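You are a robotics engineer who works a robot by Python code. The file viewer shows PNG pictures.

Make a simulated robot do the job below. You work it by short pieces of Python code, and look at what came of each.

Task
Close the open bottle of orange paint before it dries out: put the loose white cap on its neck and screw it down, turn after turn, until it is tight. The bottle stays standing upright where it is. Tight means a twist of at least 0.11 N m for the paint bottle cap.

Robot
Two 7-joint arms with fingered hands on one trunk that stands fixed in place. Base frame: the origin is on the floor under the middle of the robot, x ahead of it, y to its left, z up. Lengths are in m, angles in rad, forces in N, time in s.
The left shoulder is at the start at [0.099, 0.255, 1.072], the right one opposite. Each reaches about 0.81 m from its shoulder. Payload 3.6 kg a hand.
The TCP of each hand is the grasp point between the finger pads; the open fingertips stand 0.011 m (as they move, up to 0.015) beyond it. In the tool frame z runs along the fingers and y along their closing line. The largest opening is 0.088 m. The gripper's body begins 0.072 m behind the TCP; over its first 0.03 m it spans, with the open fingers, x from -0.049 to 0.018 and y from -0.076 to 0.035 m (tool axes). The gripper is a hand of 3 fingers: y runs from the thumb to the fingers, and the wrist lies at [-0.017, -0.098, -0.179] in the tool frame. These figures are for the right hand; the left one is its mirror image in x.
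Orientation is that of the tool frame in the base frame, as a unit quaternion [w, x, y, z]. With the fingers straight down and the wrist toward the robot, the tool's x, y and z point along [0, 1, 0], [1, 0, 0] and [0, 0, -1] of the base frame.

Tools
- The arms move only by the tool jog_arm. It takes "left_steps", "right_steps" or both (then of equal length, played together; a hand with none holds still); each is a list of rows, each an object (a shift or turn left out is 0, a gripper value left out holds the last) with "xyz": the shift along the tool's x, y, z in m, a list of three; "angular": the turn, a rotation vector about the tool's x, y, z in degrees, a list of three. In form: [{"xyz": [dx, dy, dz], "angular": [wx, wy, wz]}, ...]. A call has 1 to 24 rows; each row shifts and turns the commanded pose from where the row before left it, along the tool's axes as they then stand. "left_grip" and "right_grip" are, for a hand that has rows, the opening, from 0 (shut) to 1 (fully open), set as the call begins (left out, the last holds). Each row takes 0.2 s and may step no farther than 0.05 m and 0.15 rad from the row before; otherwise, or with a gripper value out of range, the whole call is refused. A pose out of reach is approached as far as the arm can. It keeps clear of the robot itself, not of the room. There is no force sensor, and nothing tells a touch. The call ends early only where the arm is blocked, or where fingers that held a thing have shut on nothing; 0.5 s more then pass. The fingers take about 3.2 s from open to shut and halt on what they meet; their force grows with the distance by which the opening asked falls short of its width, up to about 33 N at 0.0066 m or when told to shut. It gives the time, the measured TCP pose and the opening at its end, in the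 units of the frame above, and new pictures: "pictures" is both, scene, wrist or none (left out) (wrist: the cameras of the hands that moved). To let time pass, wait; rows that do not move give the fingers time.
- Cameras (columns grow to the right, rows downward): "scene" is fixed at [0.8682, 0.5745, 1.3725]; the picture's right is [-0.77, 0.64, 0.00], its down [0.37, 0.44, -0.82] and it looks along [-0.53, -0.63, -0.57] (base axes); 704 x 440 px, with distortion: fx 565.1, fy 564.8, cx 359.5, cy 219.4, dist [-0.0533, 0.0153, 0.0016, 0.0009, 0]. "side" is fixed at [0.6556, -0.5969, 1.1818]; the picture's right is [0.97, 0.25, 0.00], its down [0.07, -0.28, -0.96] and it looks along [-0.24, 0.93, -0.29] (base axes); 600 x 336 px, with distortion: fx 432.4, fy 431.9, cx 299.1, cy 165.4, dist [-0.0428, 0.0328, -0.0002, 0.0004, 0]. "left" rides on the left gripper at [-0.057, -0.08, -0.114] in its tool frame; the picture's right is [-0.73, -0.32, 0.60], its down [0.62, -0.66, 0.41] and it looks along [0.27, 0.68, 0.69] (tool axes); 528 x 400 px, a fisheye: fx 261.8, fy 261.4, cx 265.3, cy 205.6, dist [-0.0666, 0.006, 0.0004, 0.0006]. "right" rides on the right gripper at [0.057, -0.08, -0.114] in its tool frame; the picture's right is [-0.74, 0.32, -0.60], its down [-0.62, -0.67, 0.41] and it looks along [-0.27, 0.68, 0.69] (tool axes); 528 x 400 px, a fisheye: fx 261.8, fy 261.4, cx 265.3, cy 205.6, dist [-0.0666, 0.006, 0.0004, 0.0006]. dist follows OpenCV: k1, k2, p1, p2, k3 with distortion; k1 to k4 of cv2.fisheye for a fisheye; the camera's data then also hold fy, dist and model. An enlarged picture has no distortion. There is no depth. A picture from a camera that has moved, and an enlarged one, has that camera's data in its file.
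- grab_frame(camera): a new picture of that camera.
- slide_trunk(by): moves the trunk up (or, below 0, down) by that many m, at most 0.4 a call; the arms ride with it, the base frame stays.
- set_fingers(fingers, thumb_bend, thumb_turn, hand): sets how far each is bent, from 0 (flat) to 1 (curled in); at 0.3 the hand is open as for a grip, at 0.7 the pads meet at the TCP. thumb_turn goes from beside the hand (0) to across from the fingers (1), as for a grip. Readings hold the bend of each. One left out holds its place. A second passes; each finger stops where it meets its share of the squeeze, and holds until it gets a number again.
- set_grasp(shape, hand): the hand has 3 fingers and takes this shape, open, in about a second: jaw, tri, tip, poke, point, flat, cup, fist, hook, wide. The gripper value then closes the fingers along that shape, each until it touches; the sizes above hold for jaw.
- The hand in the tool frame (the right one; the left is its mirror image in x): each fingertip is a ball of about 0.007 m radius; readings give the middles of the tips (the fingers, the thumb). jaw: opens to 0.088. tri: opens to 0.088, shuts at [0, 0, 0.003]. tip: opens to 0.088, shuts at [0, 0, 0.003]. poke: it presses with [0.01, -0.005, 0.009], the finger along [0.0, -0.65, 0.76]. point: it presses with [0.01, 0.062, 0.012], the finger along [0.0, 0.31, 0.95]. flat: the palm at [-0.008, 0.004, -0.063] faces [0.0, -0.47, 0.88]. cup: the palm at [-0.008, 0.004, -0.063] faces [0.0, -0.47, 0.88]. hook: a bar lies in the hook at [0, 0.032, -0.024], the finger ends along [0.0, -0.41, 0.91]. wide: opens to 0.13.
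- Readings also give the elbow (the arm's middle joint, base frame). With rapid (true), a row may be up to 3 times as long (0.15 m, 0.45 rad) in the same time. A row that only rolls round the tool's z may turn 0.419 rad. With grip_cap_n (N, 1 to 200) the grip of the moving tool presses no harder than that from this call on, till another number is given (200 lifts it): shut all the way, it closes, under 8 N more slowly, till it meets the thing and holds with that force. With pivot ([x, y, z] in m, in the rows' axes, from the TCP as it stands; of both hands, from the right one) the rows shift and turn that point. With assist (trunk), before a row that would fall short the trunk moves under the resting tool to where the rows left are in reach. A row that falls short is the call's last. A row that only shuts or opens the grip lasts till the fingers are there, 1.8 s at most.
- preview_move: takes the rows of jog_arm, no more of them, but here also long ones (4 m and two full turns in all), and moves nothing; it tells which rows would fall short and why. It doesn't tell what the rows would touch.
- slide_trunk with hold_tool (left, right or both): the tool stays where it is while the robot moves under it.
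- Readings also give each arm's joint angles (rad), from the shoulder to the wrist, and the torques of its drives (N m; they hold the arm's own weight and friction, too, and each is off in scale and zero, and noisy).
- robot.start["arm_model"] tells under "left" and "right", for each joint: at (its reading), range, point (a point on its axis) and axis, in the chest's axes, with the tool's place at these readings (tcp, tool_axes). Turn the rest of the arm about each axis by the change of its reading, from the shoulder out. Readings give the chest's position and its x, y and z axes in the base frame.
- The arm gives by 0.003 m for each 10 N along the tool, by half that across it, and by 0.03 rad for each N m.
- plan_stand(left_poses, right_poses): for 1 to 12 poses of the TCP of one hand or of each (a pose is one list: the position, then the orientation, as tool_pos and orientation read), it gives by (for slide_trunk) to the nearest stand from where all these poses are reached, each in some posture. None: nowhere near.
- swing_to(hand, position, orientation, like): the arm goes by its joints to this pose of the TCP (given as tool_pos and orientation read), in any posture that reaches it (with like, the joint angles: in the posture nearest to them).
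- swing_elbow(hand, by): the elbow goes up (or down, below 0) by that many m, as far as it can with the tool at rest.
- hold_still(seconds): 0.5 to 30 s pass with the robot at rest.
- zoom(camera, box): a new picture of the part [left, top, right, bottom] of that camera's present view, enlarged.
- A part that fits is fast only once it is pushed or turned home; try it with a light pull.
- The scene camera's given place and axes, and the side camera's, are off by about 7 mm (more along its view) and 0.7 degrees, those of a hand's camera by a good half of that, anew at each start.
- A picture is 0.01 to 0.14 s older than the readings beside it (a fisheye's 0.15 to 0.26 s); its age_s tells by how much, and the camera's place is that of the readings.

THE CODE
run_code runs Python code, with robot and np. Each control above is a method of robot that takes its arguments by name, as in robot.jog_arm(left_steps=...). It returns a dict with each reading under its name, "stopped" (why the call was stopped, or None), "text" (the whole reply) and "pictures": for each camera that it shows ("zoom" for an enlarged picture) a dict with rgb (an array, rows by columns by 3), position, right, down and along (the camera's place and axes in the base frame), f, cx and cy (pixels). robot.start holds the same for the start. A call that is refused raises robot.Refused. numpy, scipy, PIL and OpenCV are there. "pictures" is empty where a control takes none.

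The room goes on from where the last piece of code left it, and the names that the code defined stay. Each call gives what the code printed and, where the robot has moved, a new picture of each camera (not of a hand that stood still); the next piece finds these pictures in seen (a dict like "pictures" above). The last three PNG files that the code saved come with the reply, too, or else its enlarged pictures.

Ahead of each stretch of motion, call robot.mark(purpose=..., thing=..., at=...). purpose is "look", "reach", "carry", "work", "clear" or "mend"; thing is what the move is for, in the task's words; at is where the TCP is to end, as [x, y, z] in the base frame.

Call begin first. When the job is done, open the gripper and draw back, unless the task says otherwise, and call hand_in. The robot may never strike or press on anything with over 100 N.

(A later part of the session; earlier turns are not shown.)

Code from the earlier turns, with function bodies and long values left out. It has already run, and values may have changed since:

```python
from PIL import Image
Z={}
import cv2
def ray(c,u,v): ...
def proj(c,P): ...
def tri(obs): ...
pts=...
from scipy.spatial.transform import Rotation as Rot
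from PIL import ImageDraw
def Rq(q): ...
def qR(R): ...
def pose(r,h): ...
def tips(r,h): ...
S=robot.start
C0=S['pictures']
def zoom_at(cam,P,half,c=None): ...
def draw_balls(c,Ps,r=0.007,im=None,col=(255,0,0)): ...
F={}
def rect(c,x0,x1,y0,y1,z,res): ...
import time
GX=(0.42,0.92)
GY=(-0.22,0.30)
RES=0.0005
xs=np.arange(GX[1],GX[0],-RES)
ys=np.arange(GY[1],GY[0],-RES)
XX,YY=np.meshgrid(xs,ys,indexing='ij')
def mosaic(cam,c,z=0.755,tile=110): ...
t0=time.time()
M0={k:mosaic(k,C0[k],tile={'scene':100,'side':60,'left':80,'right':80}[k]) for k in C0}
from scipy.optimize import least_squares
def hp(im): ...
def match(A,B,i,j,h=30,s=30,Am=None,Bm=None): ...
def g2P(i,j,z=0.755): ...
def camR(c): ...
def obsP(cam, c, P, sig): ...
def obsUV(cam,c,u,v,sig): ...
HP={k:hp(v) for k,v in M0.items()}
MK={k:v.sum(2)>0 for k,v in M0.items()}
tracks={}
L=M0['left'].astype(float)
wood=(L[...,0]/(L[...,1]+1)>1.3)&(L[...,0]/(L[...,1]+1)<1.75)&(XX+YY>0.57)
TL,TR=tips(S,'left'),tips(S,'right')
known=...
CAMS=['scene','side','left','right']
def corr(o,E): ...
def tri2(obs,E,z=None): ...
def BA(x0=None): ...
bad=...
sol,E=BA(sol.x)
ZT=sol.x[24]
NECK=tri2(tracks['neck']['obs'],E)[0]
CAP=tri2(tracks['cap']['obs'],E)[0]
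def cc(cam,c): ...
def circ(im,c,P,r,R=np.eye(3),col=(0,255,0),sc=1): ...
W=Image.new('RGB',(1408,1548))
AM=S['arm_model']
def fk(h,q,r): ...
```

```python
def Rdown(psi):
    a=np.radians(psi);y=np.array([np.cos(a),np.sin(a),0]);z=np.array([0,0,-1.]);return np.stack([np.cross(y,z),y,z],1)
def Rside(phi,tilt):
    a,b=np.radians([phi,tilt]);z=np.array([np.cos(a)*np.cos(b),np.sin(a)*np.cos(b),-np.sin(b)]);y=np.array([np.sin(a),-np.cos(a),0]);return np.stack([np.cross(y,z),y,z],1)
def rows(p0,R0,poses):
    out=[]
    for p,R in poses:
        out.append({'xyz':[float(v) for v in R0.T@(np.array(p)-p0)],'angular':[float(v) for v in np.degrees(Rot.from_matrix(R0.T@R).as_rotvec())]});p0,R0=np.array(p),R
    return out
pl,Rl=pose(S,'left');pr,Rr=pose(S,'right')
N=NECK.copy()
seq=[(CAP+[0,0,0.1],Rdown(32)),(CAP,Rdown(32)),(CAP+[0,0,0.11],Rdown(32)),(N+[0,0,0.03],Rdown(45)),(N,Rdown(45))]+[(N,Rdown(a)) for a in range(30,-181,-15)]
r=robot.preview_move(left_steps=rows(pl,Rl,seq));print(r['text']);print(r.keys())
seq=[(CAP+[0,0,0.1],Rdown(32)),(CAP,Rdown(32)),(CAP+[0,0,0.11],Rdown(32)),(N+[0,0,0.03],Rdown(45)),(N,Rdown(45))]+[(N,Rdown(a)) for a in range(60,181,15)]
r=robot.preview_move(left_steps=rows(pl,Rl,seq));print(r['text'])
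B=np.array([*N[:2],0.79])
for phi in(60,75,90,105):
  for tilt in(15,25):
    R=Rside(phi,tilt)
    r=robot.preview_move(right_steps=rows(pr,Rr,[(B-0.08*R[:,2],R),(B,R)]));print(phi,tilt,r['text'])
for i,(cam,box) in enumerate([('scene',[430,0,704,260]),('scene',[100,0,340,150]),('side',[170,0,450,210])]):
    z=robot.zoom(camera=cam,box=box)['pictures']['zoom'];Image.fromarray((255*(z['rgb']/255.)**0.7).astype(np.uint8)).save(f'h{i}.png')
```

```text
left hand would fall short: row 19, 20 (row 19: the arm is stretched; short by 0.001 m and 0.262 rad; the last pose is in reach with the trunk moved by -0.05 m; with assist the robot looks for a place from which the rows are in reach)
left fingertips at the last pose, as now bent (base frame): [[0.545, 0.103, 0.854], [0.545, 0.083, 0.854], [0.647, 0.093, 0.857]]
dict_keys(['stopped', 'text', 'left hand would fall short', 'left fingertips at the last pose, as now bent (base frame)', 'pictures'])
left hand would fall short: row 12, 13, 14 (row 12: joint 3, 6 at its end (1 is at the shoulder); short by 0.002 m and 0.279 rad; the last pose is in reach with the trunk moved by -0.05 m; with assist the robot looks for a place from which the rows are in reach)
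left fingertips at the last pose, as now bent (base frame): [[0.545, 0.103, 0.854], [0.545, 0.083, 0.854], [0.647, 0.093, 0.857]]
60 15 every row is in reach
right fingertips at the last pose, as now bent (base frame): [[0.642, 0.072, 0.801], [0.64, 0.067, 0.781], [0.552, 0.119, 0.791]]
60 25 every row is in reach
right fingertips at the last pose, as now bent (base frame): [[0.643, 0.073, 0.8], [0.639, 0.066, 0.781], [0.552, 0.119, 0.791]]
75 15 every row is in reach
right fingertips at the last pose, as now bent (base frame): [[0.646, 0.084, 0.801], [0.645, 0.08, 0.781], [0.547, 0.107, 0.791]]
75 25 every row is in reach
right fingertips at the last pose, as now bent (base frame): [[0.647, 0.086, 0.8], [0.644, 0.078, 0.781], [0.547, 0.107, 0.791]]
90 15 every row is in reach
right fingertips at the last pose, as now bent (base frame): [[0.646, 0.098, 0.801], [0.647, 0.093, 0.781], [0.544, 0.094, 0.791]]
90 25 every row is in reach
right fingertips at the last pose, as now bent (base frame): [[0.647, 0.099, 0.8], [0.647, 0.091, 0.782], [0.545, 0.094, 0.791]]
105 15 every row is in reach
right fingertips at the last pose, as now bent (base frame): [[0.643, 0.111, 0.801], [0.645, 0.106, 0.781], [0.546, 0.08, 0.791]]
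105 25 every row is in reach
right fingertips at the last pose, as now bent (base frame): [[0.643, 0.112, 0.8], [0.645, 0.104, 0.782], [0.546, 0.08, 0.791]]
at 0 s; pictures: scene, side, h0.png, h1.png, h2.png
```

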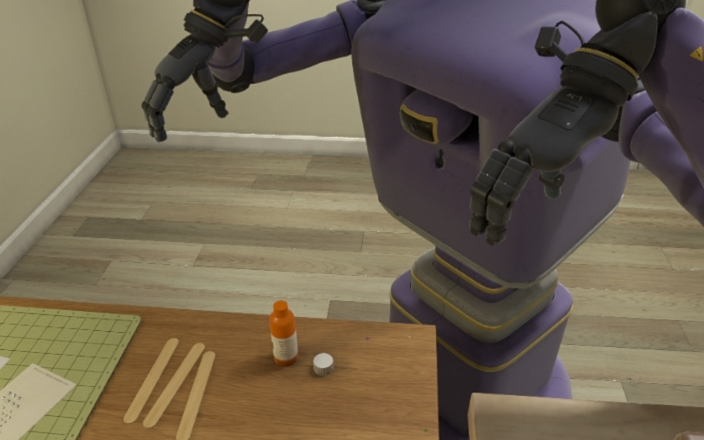

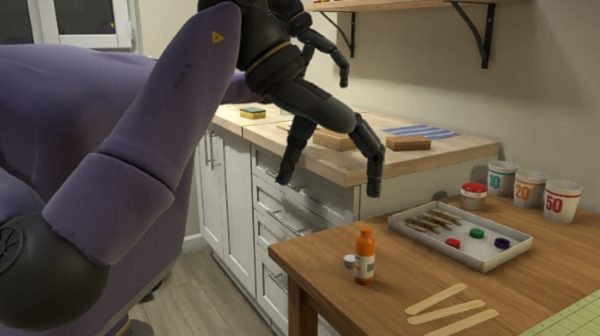

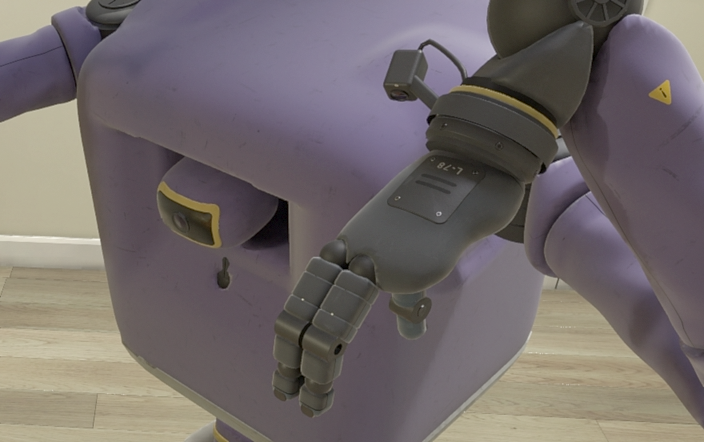

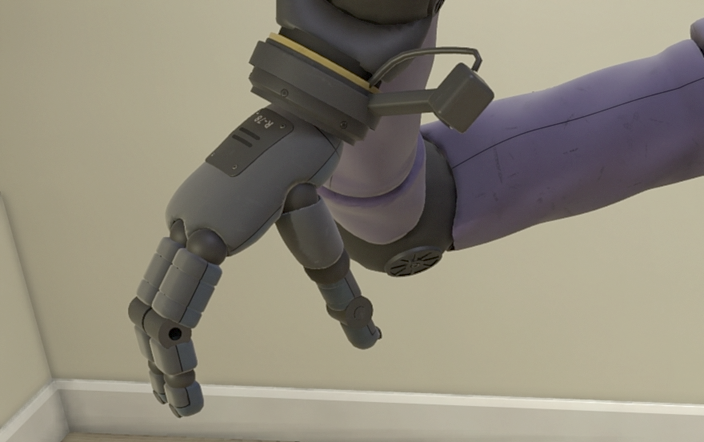

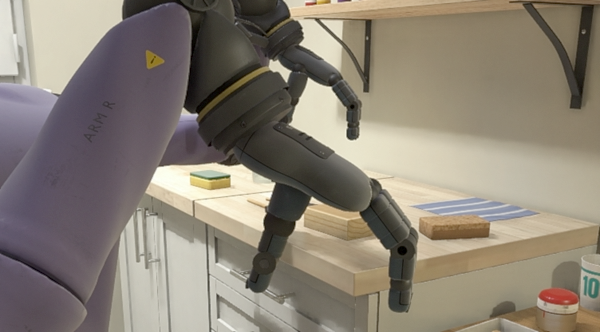

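```python
print(tri([(cc('scene',C0['scene']),472,394),(cc('left',C0['left']),343,272)]), tri([(cc('scene',C0['scene']),472,394),(cc('side',C0['side']),345,172)]))
def onz(c,u,v,z):
    o,d=ray(c,u,v);return o+d*(z-o[2])/d[2]
print(onz(cc('scene',C0['scene']),700,408,0.9),onz(cc('side',C0['side']),498,143,0.9))
def ik(h,p,R,q0,r):
    lo,hi=np.array(AM[h]['range']).T;q0=np.clip(q0,lo+1e-3,hi-1e-3)
    def f(q):
        a,b,_=fk(h,q,r);return np.r_[(a-p)*10,Rot.from_matrix(b@R.T).as_rotvec()*2,0.03*(q-q0)]
    s=least_squares(f,q0,bounds=(lo,hi));return s.x,np.linalg.norm(s.fun[:6])
q=np.array(S['left_joint angles'])
for p,a in[(CAP+[0,0,0.1],32),(CAP,32),(N,60),(N,30),(N,0),(N,-30),(N,-60),(N,-90),(N,-120)]:
    q,e=ik('left',p,Rdown(a),q,S);print(a,q.round(2),round(e,3),fk('left',q,S)[2][[3,5]].round(3).tolist())
for phi in(60,75,90):
    q,e=ik('right',B,Rside(phi,20),np.array(S['right_joint angles']),S);print(phi,q.round(2),round(e,3),fk('right',q,S)[2][[3,5,6]].round(3).tolist())
```

```text
(array([0.5127, 0.3514, 0.8597]), [0.0012, 0.0012]) (array([0.5185, 0.357 , 0.8706]), [0.0008, 0.0008])
[0.3763 0.5325 0.9   ] [0.8918 0.6224 0.9   ]
32 [ 1.35  0.43 -1.13  1.87  0.56 -2.01  1.58] 0.001 [[0.372, 0.361, 0.961], [0.473, 0.104, 1.048]]
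32 [ 1.2   0.45 -1.25  1.79  0.42 -1.81  1.64] 0.0 [[0.349, 0.364, 0.919], [0.473, 0.104, 0.948]]
60 [ 1.63  0.17 -1.48  1.41  0.88 -2.01  2.15] 0.001 [[0.408, 0.279, 1.028], [0.532, 0.017, 1.035]]
30 [ 1.66  0.34 -1.53  1.65  0.83 -1.74  1.78] 0.0 [[0.401, 0.33, 1.037], [0.502, 0.059, 1.035]]
0 [ 1.67  0.5  -1.55  1.77  0.84 -1.39  1.34] 0.0 [[0.386, 0.377, 1.041], [0.497, 0.11, 1.035]]
-30 [ 1.65  0.6  -1.52  1.74  1.06 -1.05  0.72] 0.001 [[0.371, 0.406, 1.039], [0.519, 0.157, 1.035]]
-60 [ 1.57  0.59 -1.38  1.56  1.47 -1.   -0.12] 0.001 [[0.37, 0.403, 1.021], [0.561, 0.186, 1.035]]
-90 [ 1.53  0.46 -1.25  1.27  1.77 -1.25 -0.86] 0.001 [[0.384, 0.367, 1.008], [0.612, 0.191, 1.035]]
-120 [ 1.57  0.25 -1.23  0.89  1.88 -1.61 -1.47] 0.001 [[0.404, 0.306, 1.019], [0.659, 0.17, 1.035]]
60 [ 0.41 -0.26 -0.54  1.54 -0.44 -0.58  1.67] 0.003 [[0.183, -0.161, 0.785], [0.424, -0.009, 0.836], [0.473, 0.011, 0.821]]
75 [ 0.49 -0.16 -0.5   1.52  0.2  -0.56  1.15] 0.002 [[0.209, -0.192, 0.785], [0.456, -0.05, 0.836], [0.498, -0.018, 0.821]]
90 [ 0.65 -0.01 -0.59  1.41  0.79 -0.58  0.8 ] 0.001 [[0.256, -0.236, 0.801], [0.497, -0.081, 0.836], [0.53, -0.039, 0.821]]
at 0 s; pictures: none, as the robot has not moved
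```

```python
from scipy.spatial.transform import Slerp
def prof(n,a=0.3):
    t=(np.arange(n*20)+0.5)/(n*20);v=np.minimum(1,np.minimum(t,1-t)/a);s=np.cumsum(v);return (s/s[-1])[19::20]
def bez(Ps,s):
    t=np.linspace(0,1,300)[:,None];Q=[np.array(p,float)[None] for p in Ps]
    while len(Q)>1: Q=[(1-t)*a+t*b for a,b in zip(Q[:-1],Q[1:])]
    Q=Q[0];l=np.r_[0,np.cumsum(np.linalg.norm(np.diff(Q,axis=0),axis=1)+1e-12)];l/=l[-1]
    return np.stack([np.interp(s,l,Q[:,k]) for k in range(3)],1)
def path(p0,R0,ctrl,R1,n,a=0.3,rs=None):
    s=prof(n,a);P=bez([p0]+list(ctrl),s);sr=np.clip(rs(s) if rs else s,0,1)
    Rs=Slerp([0,1],Rot.from_matrix([R0,R1]))(sr).as_matrix();return list(zip(P,Rs))
def show(r):
    print('t',r['t'],'stopped',r['stopped'])
    for h in('left','right'):
        p,R=pose(r,h);print(h,p,'y',R[:,1],'z',R[:,2],'w',r[h+'_width'],'\n  tips',r[h+'_fingertips'],'\n  q',r[h+'_joint angles'],'tau',r[h+'_joint torques'],'elb',r[h+'_elbow'])
RB=Rside(90,20)
B=np.array([*N[:2],0.790])
pL=np.array([*CAP[:2],0.815]);pR=B-0.11*RB[:,2]
ls=rows(pl,Rl,path(pl,Rl,[pL+[-0.01,0.02,0.16],pL],Rdown(32),14))
rs_=rows(pr,Rr,path(pr,Rr,[pR+[0,-0.09,0.045],pR],RB,14))
pv=robot.preview_move(left_steps=ls,right_steps=rs_);print(pv['text'])
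if 'every row' in pv['text']:
    robot.mark(purpose='reach',thing='white cap',at=[float(CAP[0]),float(CAP[1]),0.77])
    r=robot.jog_arm(left_steps=ls,right_steps=rs_,left_grip=0.55,right_grip=0.8);show(r);print(r['text'])
```

```text
every row is in reach
left fingertips at the last pose, as now bent (base frame): [[0.614, 0.16, 0.813], [0.603, 0.177, 0.813], [0.522, 0.115, 0.815]]
right fingertips at the last pose, as now bent (base frame): [[0.646, -0.005, 0.838], [0.646, -0.011, 0.819], [0.544, -0.01, 0.829]]
t 3.8 stopped None
left [0.566  0.1428 0.8158] y [0.8462 0.5329 0.0008] z [-0.0008  0.0027 -1.    ] w 0.0486 
  tips [[-0.0102, 0.0317, 0.003], [0.0108, 0.0324, 0.0031], [-0.0003, -0.0319, 0.0034]] 
  q [1.503, 0.499, -1.478, 1.857, 0.702, -1.794, 1.822] tau [12.07, -0.34, 6.65, 1.24, -0.32, -0.11, 0.03] elb [0.3771, 0.3788, 0.9962]
right [ 0.5951 -0.0109  0.8272] y [1.     0.0027 0.0036] z [-0.0013  0.9395 -0.3426] w 0.0711 
  tips [[0.0104, 0.0425, 0.003], [-0.0098, 0.0421, 0.0025], [-0.0004, -0.0429, 0.0025]] 
  q [0.679, 0.328, -0.602, 1.669, 0.986, -0.623, 0.909] tau [12.18, 2.39, 3.23, 6.35, -0.08, 0.56, 0.05] elb [0.2555, -0.3369, 0.8119]
t: 3.8
left_tool_pos: [0.566, 0.1428, 0.8158]
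left_orientation: [-0.001, 0.483, 0.875, 0.001]
left_width: 0.0486
left_shape: jaw
left_bend: [0.48, 0.47, 1.0]
left_fingertips: [[-0.0102, 0.0317, 0.003], [0.0108, 0.0324, 0.0031], [-0.0003, -0.0319, 0.0034]]
left_joint angles: [1.503, 0.499, -1.478, 1.857, 0.702, -1.794, 1.822]
left_joint torques: [12.07, -0.34, 6.65, 1.24, -0.32, -0.11, 0.03]
left_elbow: [0.3771, 0.3788, 0.9962]
right_tool_pos: [0.5951, -0.0109, 0.8272]
right_orientation: [-0.405, 0.578, 0.581, 0.406]
right_width: 0.0711
right_shape: jaw
right_bend: [0.38, 0.37, 0.98]
right_fingertips: [[0.0104, 0.0425, 0.003], [-0.0098, 0.0421, 0.0025], [-0.0004, -0.0429, 0.0025]]
right_joint angles: [0.679, 0.328, -0.602, 1.669, 0.986, -0.623, 0.909]
right_joint torques: [12.18, 2.39, 3.23, 6.35, -0.08, 0.56, 0.05]
right_elbow: [0.2555, -0.3369, 0.8119]
left joints allow a turn about the tool's z of: [4.363, -1.396]
right joints allow a turn about the tool's z of: [2.793, -0.175]
trunk travel left (down, up): [-0.218, 0.54]
chest position: [0.0839, 0.0008, 1.0755]
chest axes: [[0.9777, 0.0, -0.21], [0.0, 1.0, 0.0], [0.21, 0.0, 0.9777]]
at 4 s; pictures: scene, right, left, side
```

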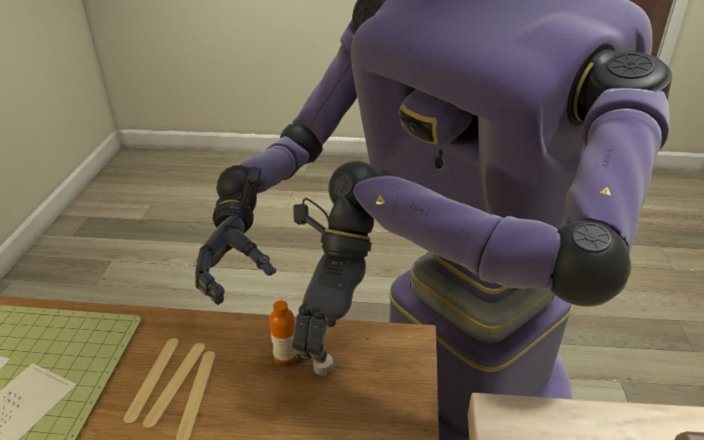

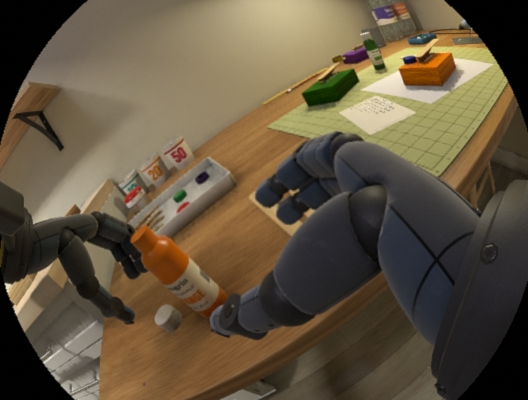

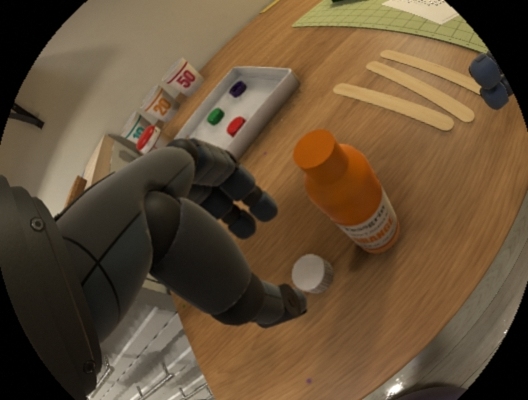

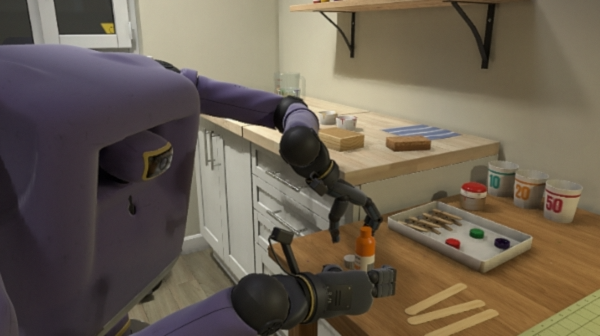

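```python
r1=r;C1=dict(seen)
def model(): return [(NECK,0.0096),([*NECK[:2],ZT],0.017),(CAP,0.0135),([*CAP[:2],ZT],0.0135)]
def sheet(items,name,circles=(),balls=(),gam=0.8):
    out=[];ims=[]
    for cam,P,half in items:
        cur=robot.grab_frame(camera=cam)['pictures'][cam]
        z=zoom_at(cam,np.array(P),half,cc(cam,cur));c=cc(cam,z);out.append(z)
        im=Image.fromarray((255*(z['rgb']/255.)**gam).astype(np.uint8))
        for ci in circles: circ(im,c,*ci)
        draw_balls(c,balls,im=im);ims.append(im)
    W=Image.new('RGB',(1408,528*((len(ims)+1)//2)))
    for i,im in enumerate(ims): W.paste(im,((i%2)*704,(i//2)*528))
    W.save(name);return out
Z1=sheet([('left',CAP,45),('left',NECK,45),('right',CAP,45),('right',NECK,45),('scene',CAP+[0.01,-0.01,0.04],40),('side',CAP+[0,0,0.04],30)],'s.png',model(),tips(r,'left'))
for z,k,P in zip(Z1,['left','left','right','right'],[CAP,NECK,CAP,NECK]): print(proj(cc(k,z),P),z['f'],(P-z['position'])@z['along'])
```

```text
[[241.591  239.9464]] 1312.2 0.18022554671281582
[[243.1081 290.0466]] 1333.4 0.10448573346095132
[[318.1325 205.8852]] 916.7 0.2414329533801188
[[305.6785 244.8771]] 1027.6 0.19258969995961592
at 4 s; pictures: s.png
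```

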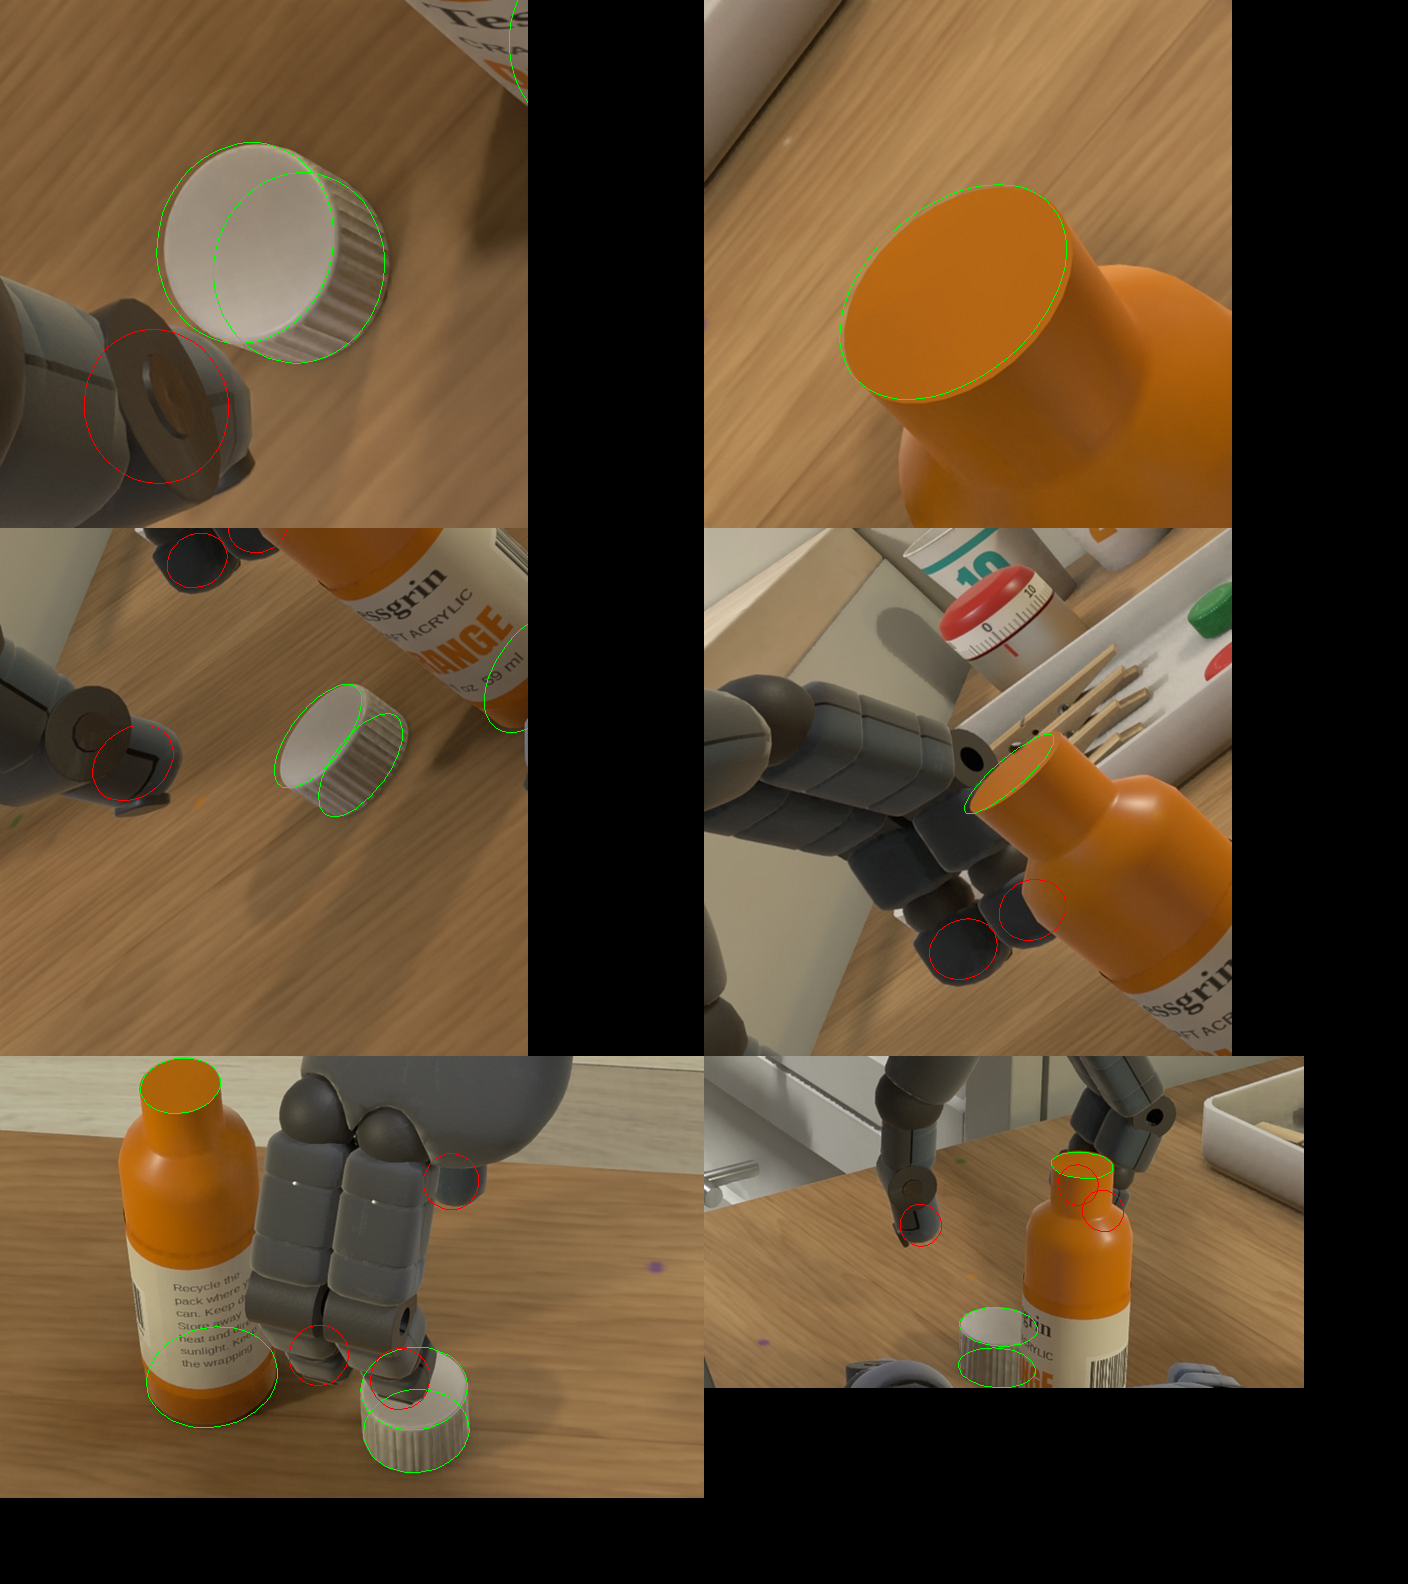

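```python
CAP=CAP+[0.0002,-0.0004,0];NECK=NECK+[0.0002,-0.0003,0]
p,R=pose(r,'left');Rg=Rdown(32)
g=np.array([*CAP[:2],0.7657])-0.001*Rg[:,1]
robot.mark(purpose='reach',thing='white cap',at=g.tolist())
r=robot.jog_arm(left_steps=rows(p,R,path(p,R,[g],Rg,5)))
print(pose(r,'left')[0],g,r['stopped'])
ZERO={'xyz':[0,0,0]}
if r['stopped'] is None and np.linalg.norm(pose(r,'left')[0]-g)<0.003:
    r=robot.jog_arm(left_steps=[ZERO],left_grip=0,grip_cap_n=15)
show(r)
Z2=sheet([('left',CAP,60),('right',CAP,35),('scene',CAP,30),('side',CAP,25)],'s.png',model()[2:])
```

```text
[0.5629 0.1407 0.7651] [0.5643 0.1408 0.7657] None
t 7.3 stopped None
left [0.5629 0.1407 0.7651] y [ 0.8471  0.5314 -0.0008] z [ 0.0008 -0.0027 -1.    ] w 0.0179 
  tips [[-0.0103, 0.0162, 0.0025], [0.0099, 0.0154, 0.0027], [-0.0015, -0.0181, 0.0031]] 
  q [1.426, 0.485, -1.543, 1.808, 0.614, -1.709, 1.866] tau [11.71, -0.61, 6.33, 1.51, -0.39, -0.09, 0.02] elb [0.3709, 0.3736, 0.9728]
right [ 0.5948 -0.0111  0.8276] y [1.     0.0027 0.0036] z [-0.0013  0.9395 -0.3426] w 0.0711 
  tips [[0.0104, 0.0425, 0.003], [-0.0098, 0.0421, 0.0025], [-0.0004, -0.0429, 0.0025]] 
  q [0.679, 0.33, -0.602, 1.669, 0.986, -0.623, 0.909] tau [11.9, 1.93, 3.15, 6.16, 0.01, 0.65, 0.04] elb [0.2555, -0.3369, 0.8119]
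at 7 s; pictures: scene, left, side, s.png
```

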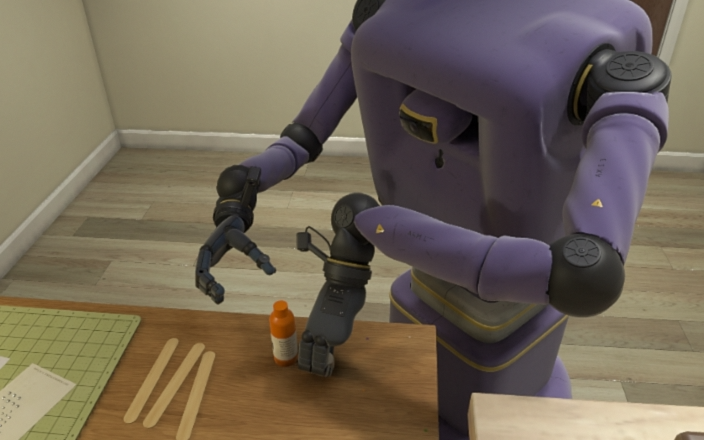

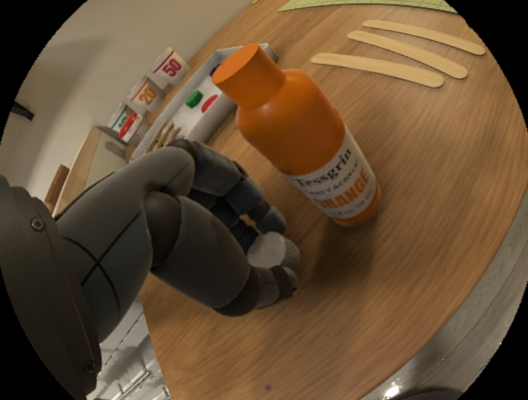

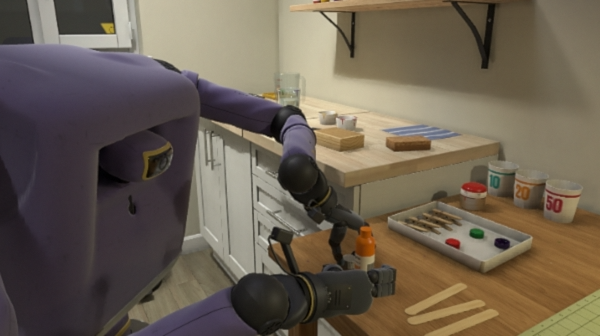

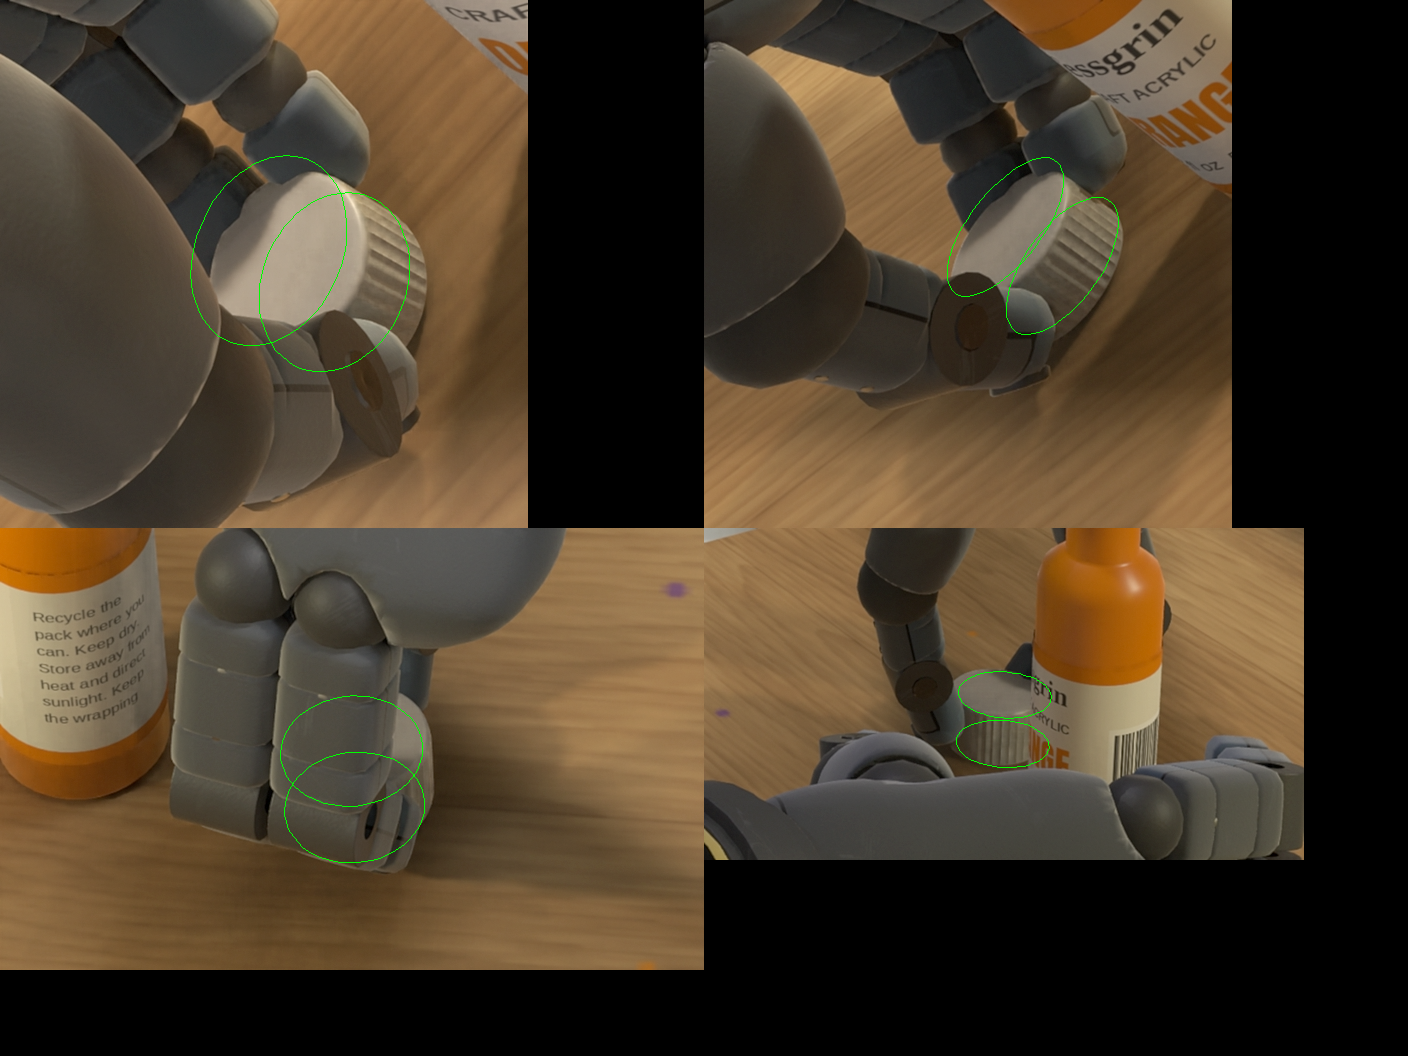

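```python
r2=r
CMD={'left':(np.array([0.5632,0.1404,0.7651]),Rdown(32)),'right':(np.array([0.595,-0.0108,0.8275]),RB)}
def go(left=None,right=None,**kw):
    a={}
    if left is not None: a['left_steps']=rows(*CMD['left'],left)
    if right is not None: a['right_steps']=rows(*CMD['right'],right)
    if not kw.pop('nopv',False):
        pv=robot.preview_move(**a)
        if 'every row' not in pv['text']: raise Exception(pv['text'])
    r=robot.jog_arm(**a,**kw)
    if left is not None: CMD['left']=left[-1]
    if right is not None: CMD['right']=right[-1]
    if r['stopped']: print('STOPPED',r['text'])
    return r
p,R=CMD['left'];H=np.array([*NECK[:2],0.879])
lp=path(p,R,[p+[0,0,0.12],p+[0,0,0.15],H+[0,0,0.025],H],Rdown(60),12,rs=lambda s:(s-0.4)/0.6)
print([(round(float(np.linalg.norm(a[:2]-NECK[:2])),3),round(float(a[2]),3)) for a,_ in lp])
BG=np.array([*NECK[:2],0.792])-0.002*RB[:,2]
rp=[CMD['right']]*5+path(*CMD['right'],[BG],RB,9)
lp=lp+[lp[-1]]*2
robot.mark(purpose='carry',thing='white cap',at=H.tolist())
r=go(lp,rp);show(r);print(CMD['left'][0],CMD['right'][0])
Z3=sheet([('left',NECK,60),('right',NECK+[0,0,0.008],60),('scene',NECK-[0,0,0.035],50),('side',NECK-[0,0,0.035],45)],'s.png',model()[:2],tips(r,'right'))
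```

```text
[(0.057, 0.768), (0.057, 0.777), (0.057, 0.792), (0.057, 0.813), (0.056, 0.835), (0.054, 0.856), (0.049, 0.877), (0.037, 0.895), (0.017, 0.898), (0.004, 0.89), (0.0, 0.882), (0.0, 0.879)]
t 10.6 stopped None
left [0.5952 0.0921 0.8801] y [0.5057 0.8627 0.001 ] z [ 0.0039 -0.001  -1.    ] w 0.0175 
  tips [[-0.0103, 0.0162, 0.0025], [0.0099, 0.0154, 0.0027], [-0.0015, -0.0181, 0.0031]] 
  q [1.834, 0.173, -1.684, 1.438, 1.138, -1.899, 2.241] tau [12.99, -0.16, 6.08, -0.55, -0.37, -0.21, 0.0] elb [0.4078, 0.2828, 1.0894]
right [0.5956 0.0919 0.7944] y [1.     0.0027 0.0036] z [-0.0013  0.9395 -0.3426] w 0.0711 
  tips [[0.0104, 0.0425, 0.003], [-0.0098, 0.0421, 0.0025], [-0.0004, -0.0429, 0.0025]] 
  q [0.721, 0.093, -0.733, 1.445, 0.756, -0.501, 0.995] tau [12.04, -0.96, 2.48, 6.59, -0.02, 0.65, 0.04] elb [0.2704, -0.2626, 0.8112]
[0.5954 0.093  0.879 ] [0.5954 0.0911 0.7927]
at 11 s; pictures: scene, right, left, side, s.png
```

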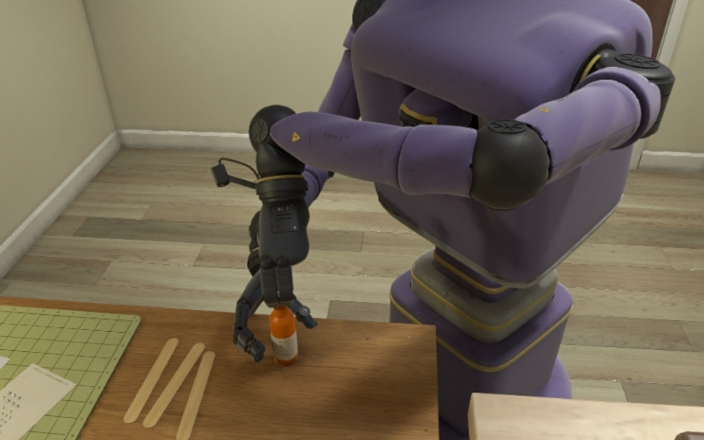

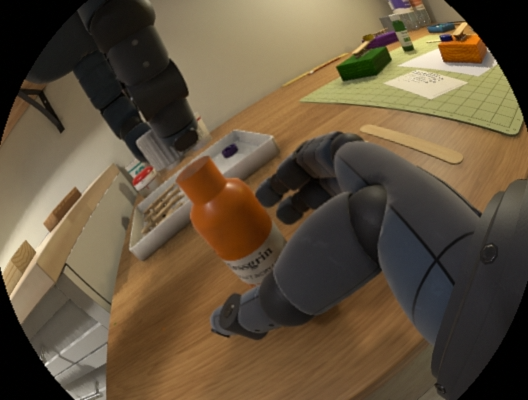

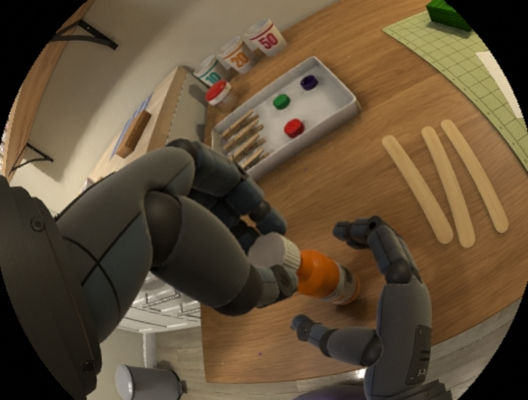

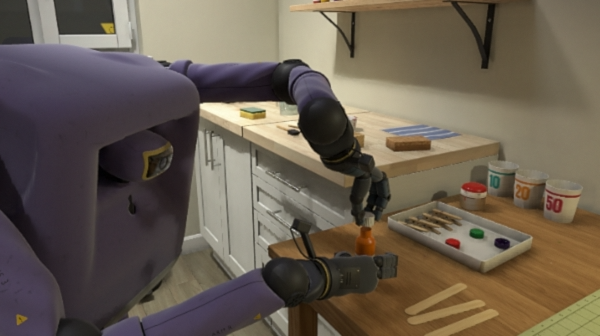

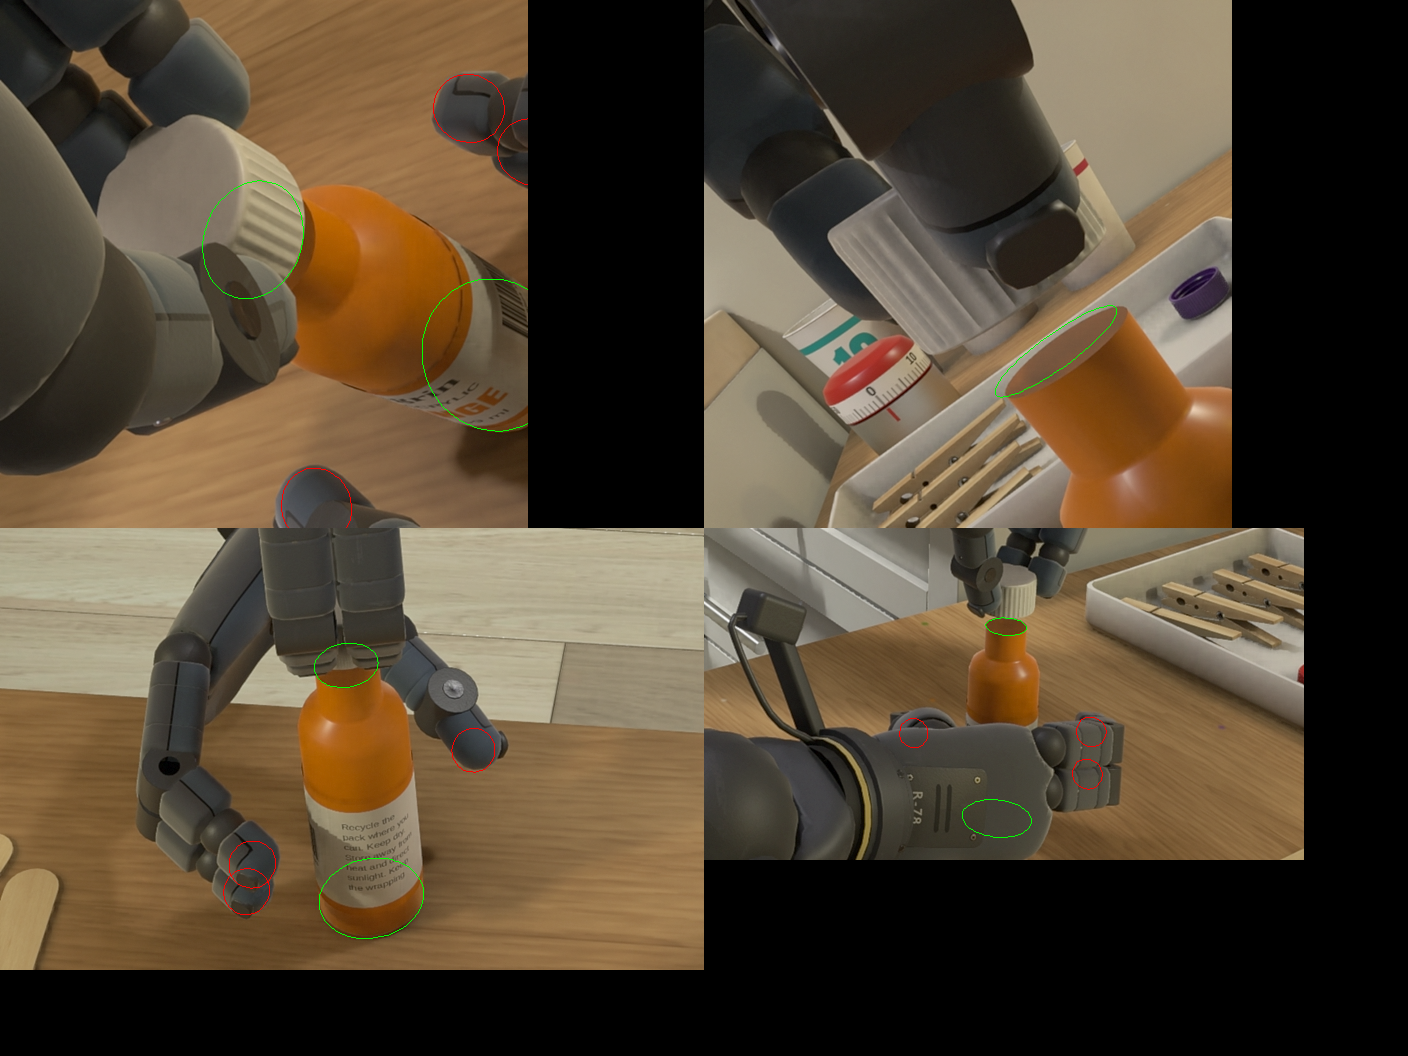

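```python
robot.mark(purpose='reach',thing='bottle of orange paint',at=CMD['right'][0].tolist())
r=robot.jog_arm(right_steps=[ZERO],right_grip=0,grip_cap_n=15);show(r)
Z3=sheet([('left',NECK,60),('right',NECK+[0,0,0.008],60),('scene',NECK-[0,0,0.045],45),('side',NECK,28)],'s.png',model()[:2])
```

```text
t 13.1 stopped None
left [0.5953 0.0922 0.8799] y [0.5057 0.8627 0.0005] z [ 0.0019 -0.0005 -1.    ] w 0.0175 
  tips [[-0.0103, 0.0162, 0.0025], [0.0099, 0.0154, 0.0027], [-0.0015, -0.0181, 0.0031]] 
  q [1.833, 0.175, -1.684, 1.438, 1.138, -1.899, 2.241] tau [13.47, -0.65, 6.08, -0.37, -0.3, -0.25, 0.0] elb [0.4078, 0.2828, 1.0894]
right [0.5957 0.0918 0.794 ] y [1.     0.0027 0.0036] z [-0.0013  0.9395 -0.3426] w 0.0258 
  tips [[0.0101, 0.018, 0.0035], [-0.0089, 0.0189, 0.0039], [0.0002, -0.0247, 0.003]] 
  q [0.721, 0.093, -0.733, 1.445, 0.756, -0.501, 0.993] tau [12.27, -0.86, 2.45, 6.54, -0.04, 0.64, 0.06] elb [0.2704, -0.2626, 0.8112]
at 13 s; pictures: scene, right, side, s.png
```

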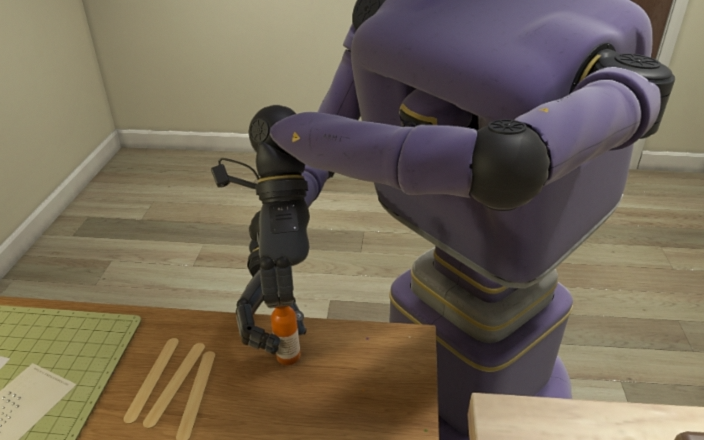

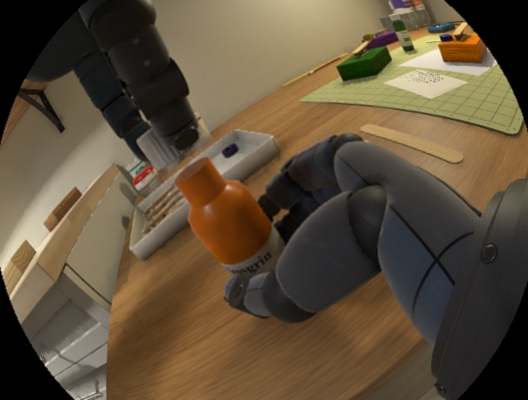

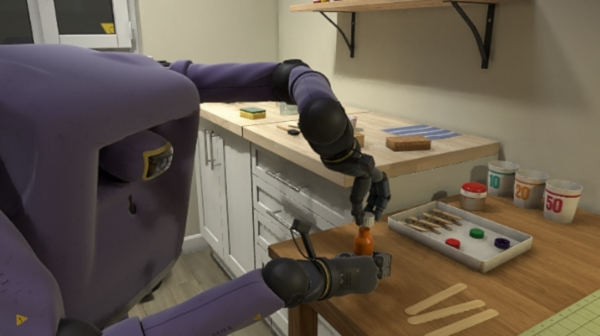

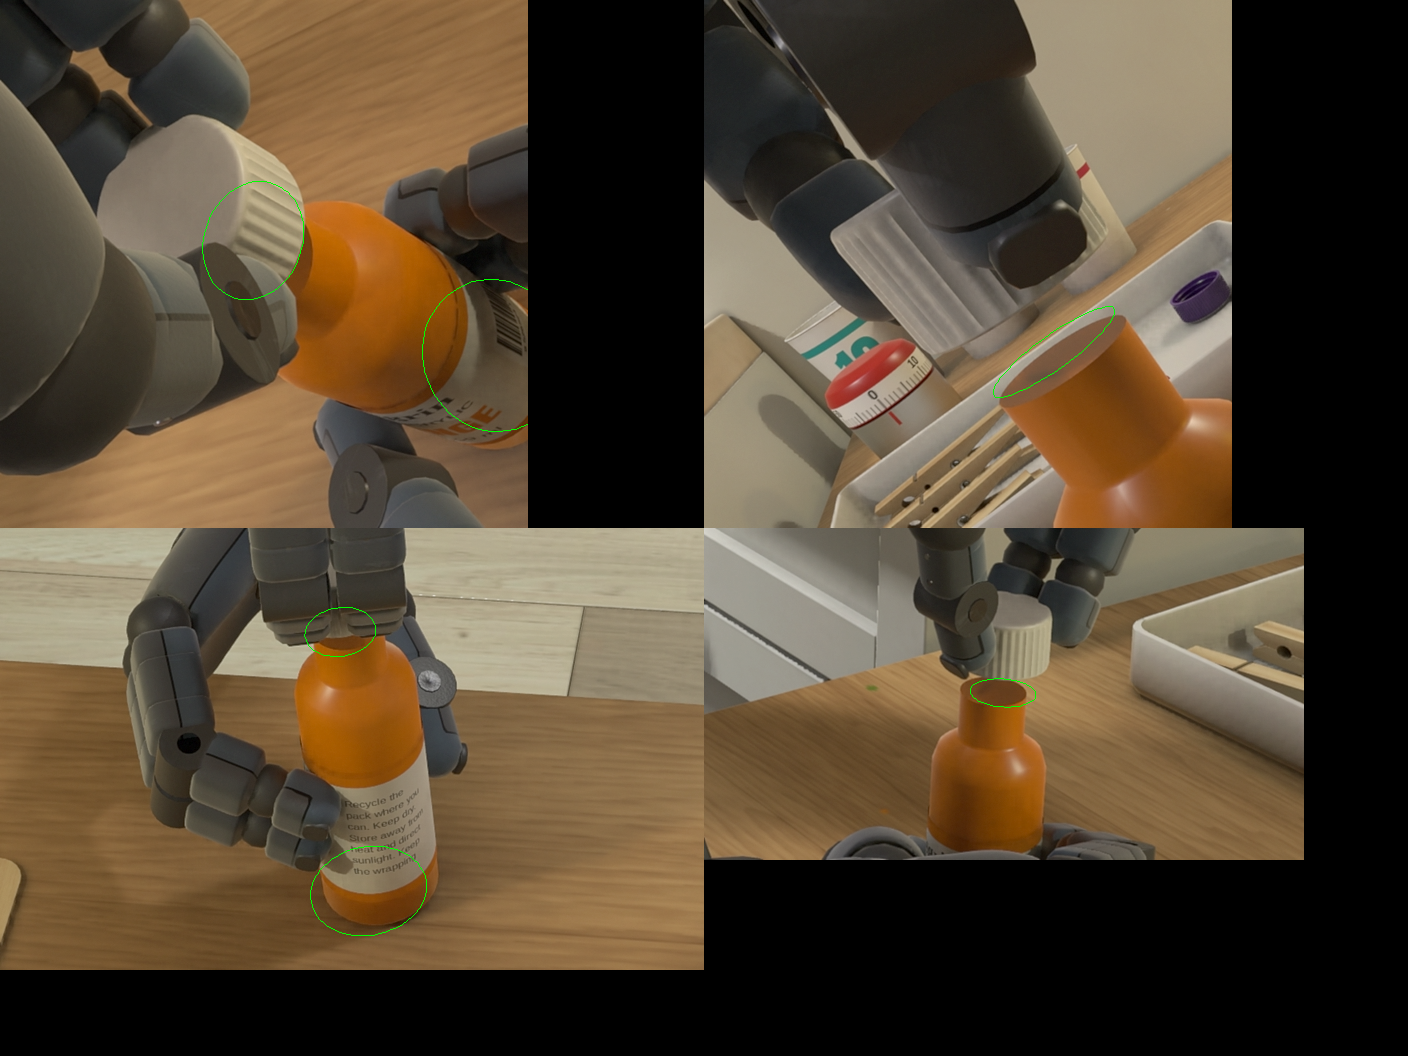

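```python
r3=r
def fitcyl(x0,sil,rim,tiltsig=0.05):
    # x: top centre xyz, tilt x,y ; sil: (cam,u,v,r) ; rim: (cam,u,v,r,depth)
    def f(x):
        P=x[:3];a=np.array([x[3],x[4],1]);a/=np.linalg.norm(a);e=[]
        e1=np.cross(a,[0,1,0]);e1/=np.linalg.norm(e1);e2=np.cross(a,e1);t=np.linspace(0,2*np.pi,1500)[:,None]
        for c,u,v,rr in sil:
            o,d=ray(c,u,v);n=np.cross(a,d);e.append(abs((P-o)@n)/np.linalg.norm(n)-rr)
        for c,u,v,rr,dp in rim:
            o,d=ray(c,u,v);Q=P-dp*a+rr*(np.cos(t)*e1+np.sin(t)*e2)-o
            X=o+d*((P-dp*a-o)@a)/(d@a)
            e.append(np.linalg.norm(np.cross(Q,d),axis=1).min()*np.sign(np.linalg.norm(X-P+dp*a)-rr))
        return np.r_[np.array(e)*1000,x[3:]/tiltsig*0.3]
    s=least_squares(f,np.r_[x0,0,0],diff_step=None,x_scale=[.001]*3+[.02]*2);return s.x,s.fun.round(2)
cl,cr,cs,cd=[cc(k,z) for k,z in zip(['left','right','scene','side'],Z3)]
rn,rb,rc=0.0097,0.0169,0.0135
sil=[(cr,1030-704,440,rn),(cr,1156-704,361,rn),(cd,959-704,712-528,rn),(cd,1026-704,712-528,rn),(cd,929.5-704,800-528,rb),(cd,1044.5-704,800-528,rb),(cs,297,705-528,rb),(cs,422,720-528,rb),(cs,436,850-528,rb),(cl,425,239,rb),(cl,310,392,rb)]
rim=[(cr,1060-704,348,rn,0),(cr,1068-704,369,rn,0),(cd,992-704,707-528,rn,0)]
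print(fitcyl(NECK,sil,rim))
sil=[(cr,880-704,293,rc),(cr,915-704,338,rc),(cr,1093-704,195,rc),(cd,1051-704,640-528,rc),(cl,250,135,rc)]
rim=[(cl,99,215,rc-.0003,0),(cl,122,158,rc-.0003,0),(cl,190,115,rc-.0003,0),(cl,243,200,rc-.0005,0),(cl,304,215,rc,0.016),(cr,862-704,207,rc-.0003,0),(cr,985-704,338,rc,0.016),(cd,1020-704,679-528,rc,0.016),(cd,1010-704,591-528,rc-.0003,0)]
print(fitcyl(pose(r,'left')[0]+[0,0,0.0035],sil,rim))
def big(items,name,circles=(),sc=1.3,gam=0.8):
    out=[];ims=[]
    for cam,P,half in items:
        cur=robot.grab_frame(camera=cam)['pictures'][cam]
        z=zoom_at(cam,np.array(P),half,cc(cam,cur));out.append(cc(cam,z))
    return out
pc=pose(r,'left')[0]
Z4=sheet([('left',pc-[0,0,0.004],42),('right',NECK+[0,0,0.008],55),('scene',NECK-[0,0,0.05],38),('side',NECK+[0,0,0.005],20)],'s.png')
```

```text
(array([ 0.5927,  0.0897,  0.8584,  0.0044, -0.0662]), array([-0.48,  0.36, -0.17,  0.28,  0.31, -0.15, -1.04,  0.78, -0.4 ,
        0.59, -0.06, -1.32,  1.14,  0.21,  0.03, -0.4 ]))
(array([ 0.5944,  0.0892,  0.8832, -0.0914, -0.0472]), array([ 0.03,  0.74, -0.08,  0.16,  0.6 , -0.82, -1.22,  0.4 ,  0.17,
       -0.22, -0.48,  1.03, -1.05,  0.91, -0.55, -0.28]))
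at 13 s; pictures: s.png
```

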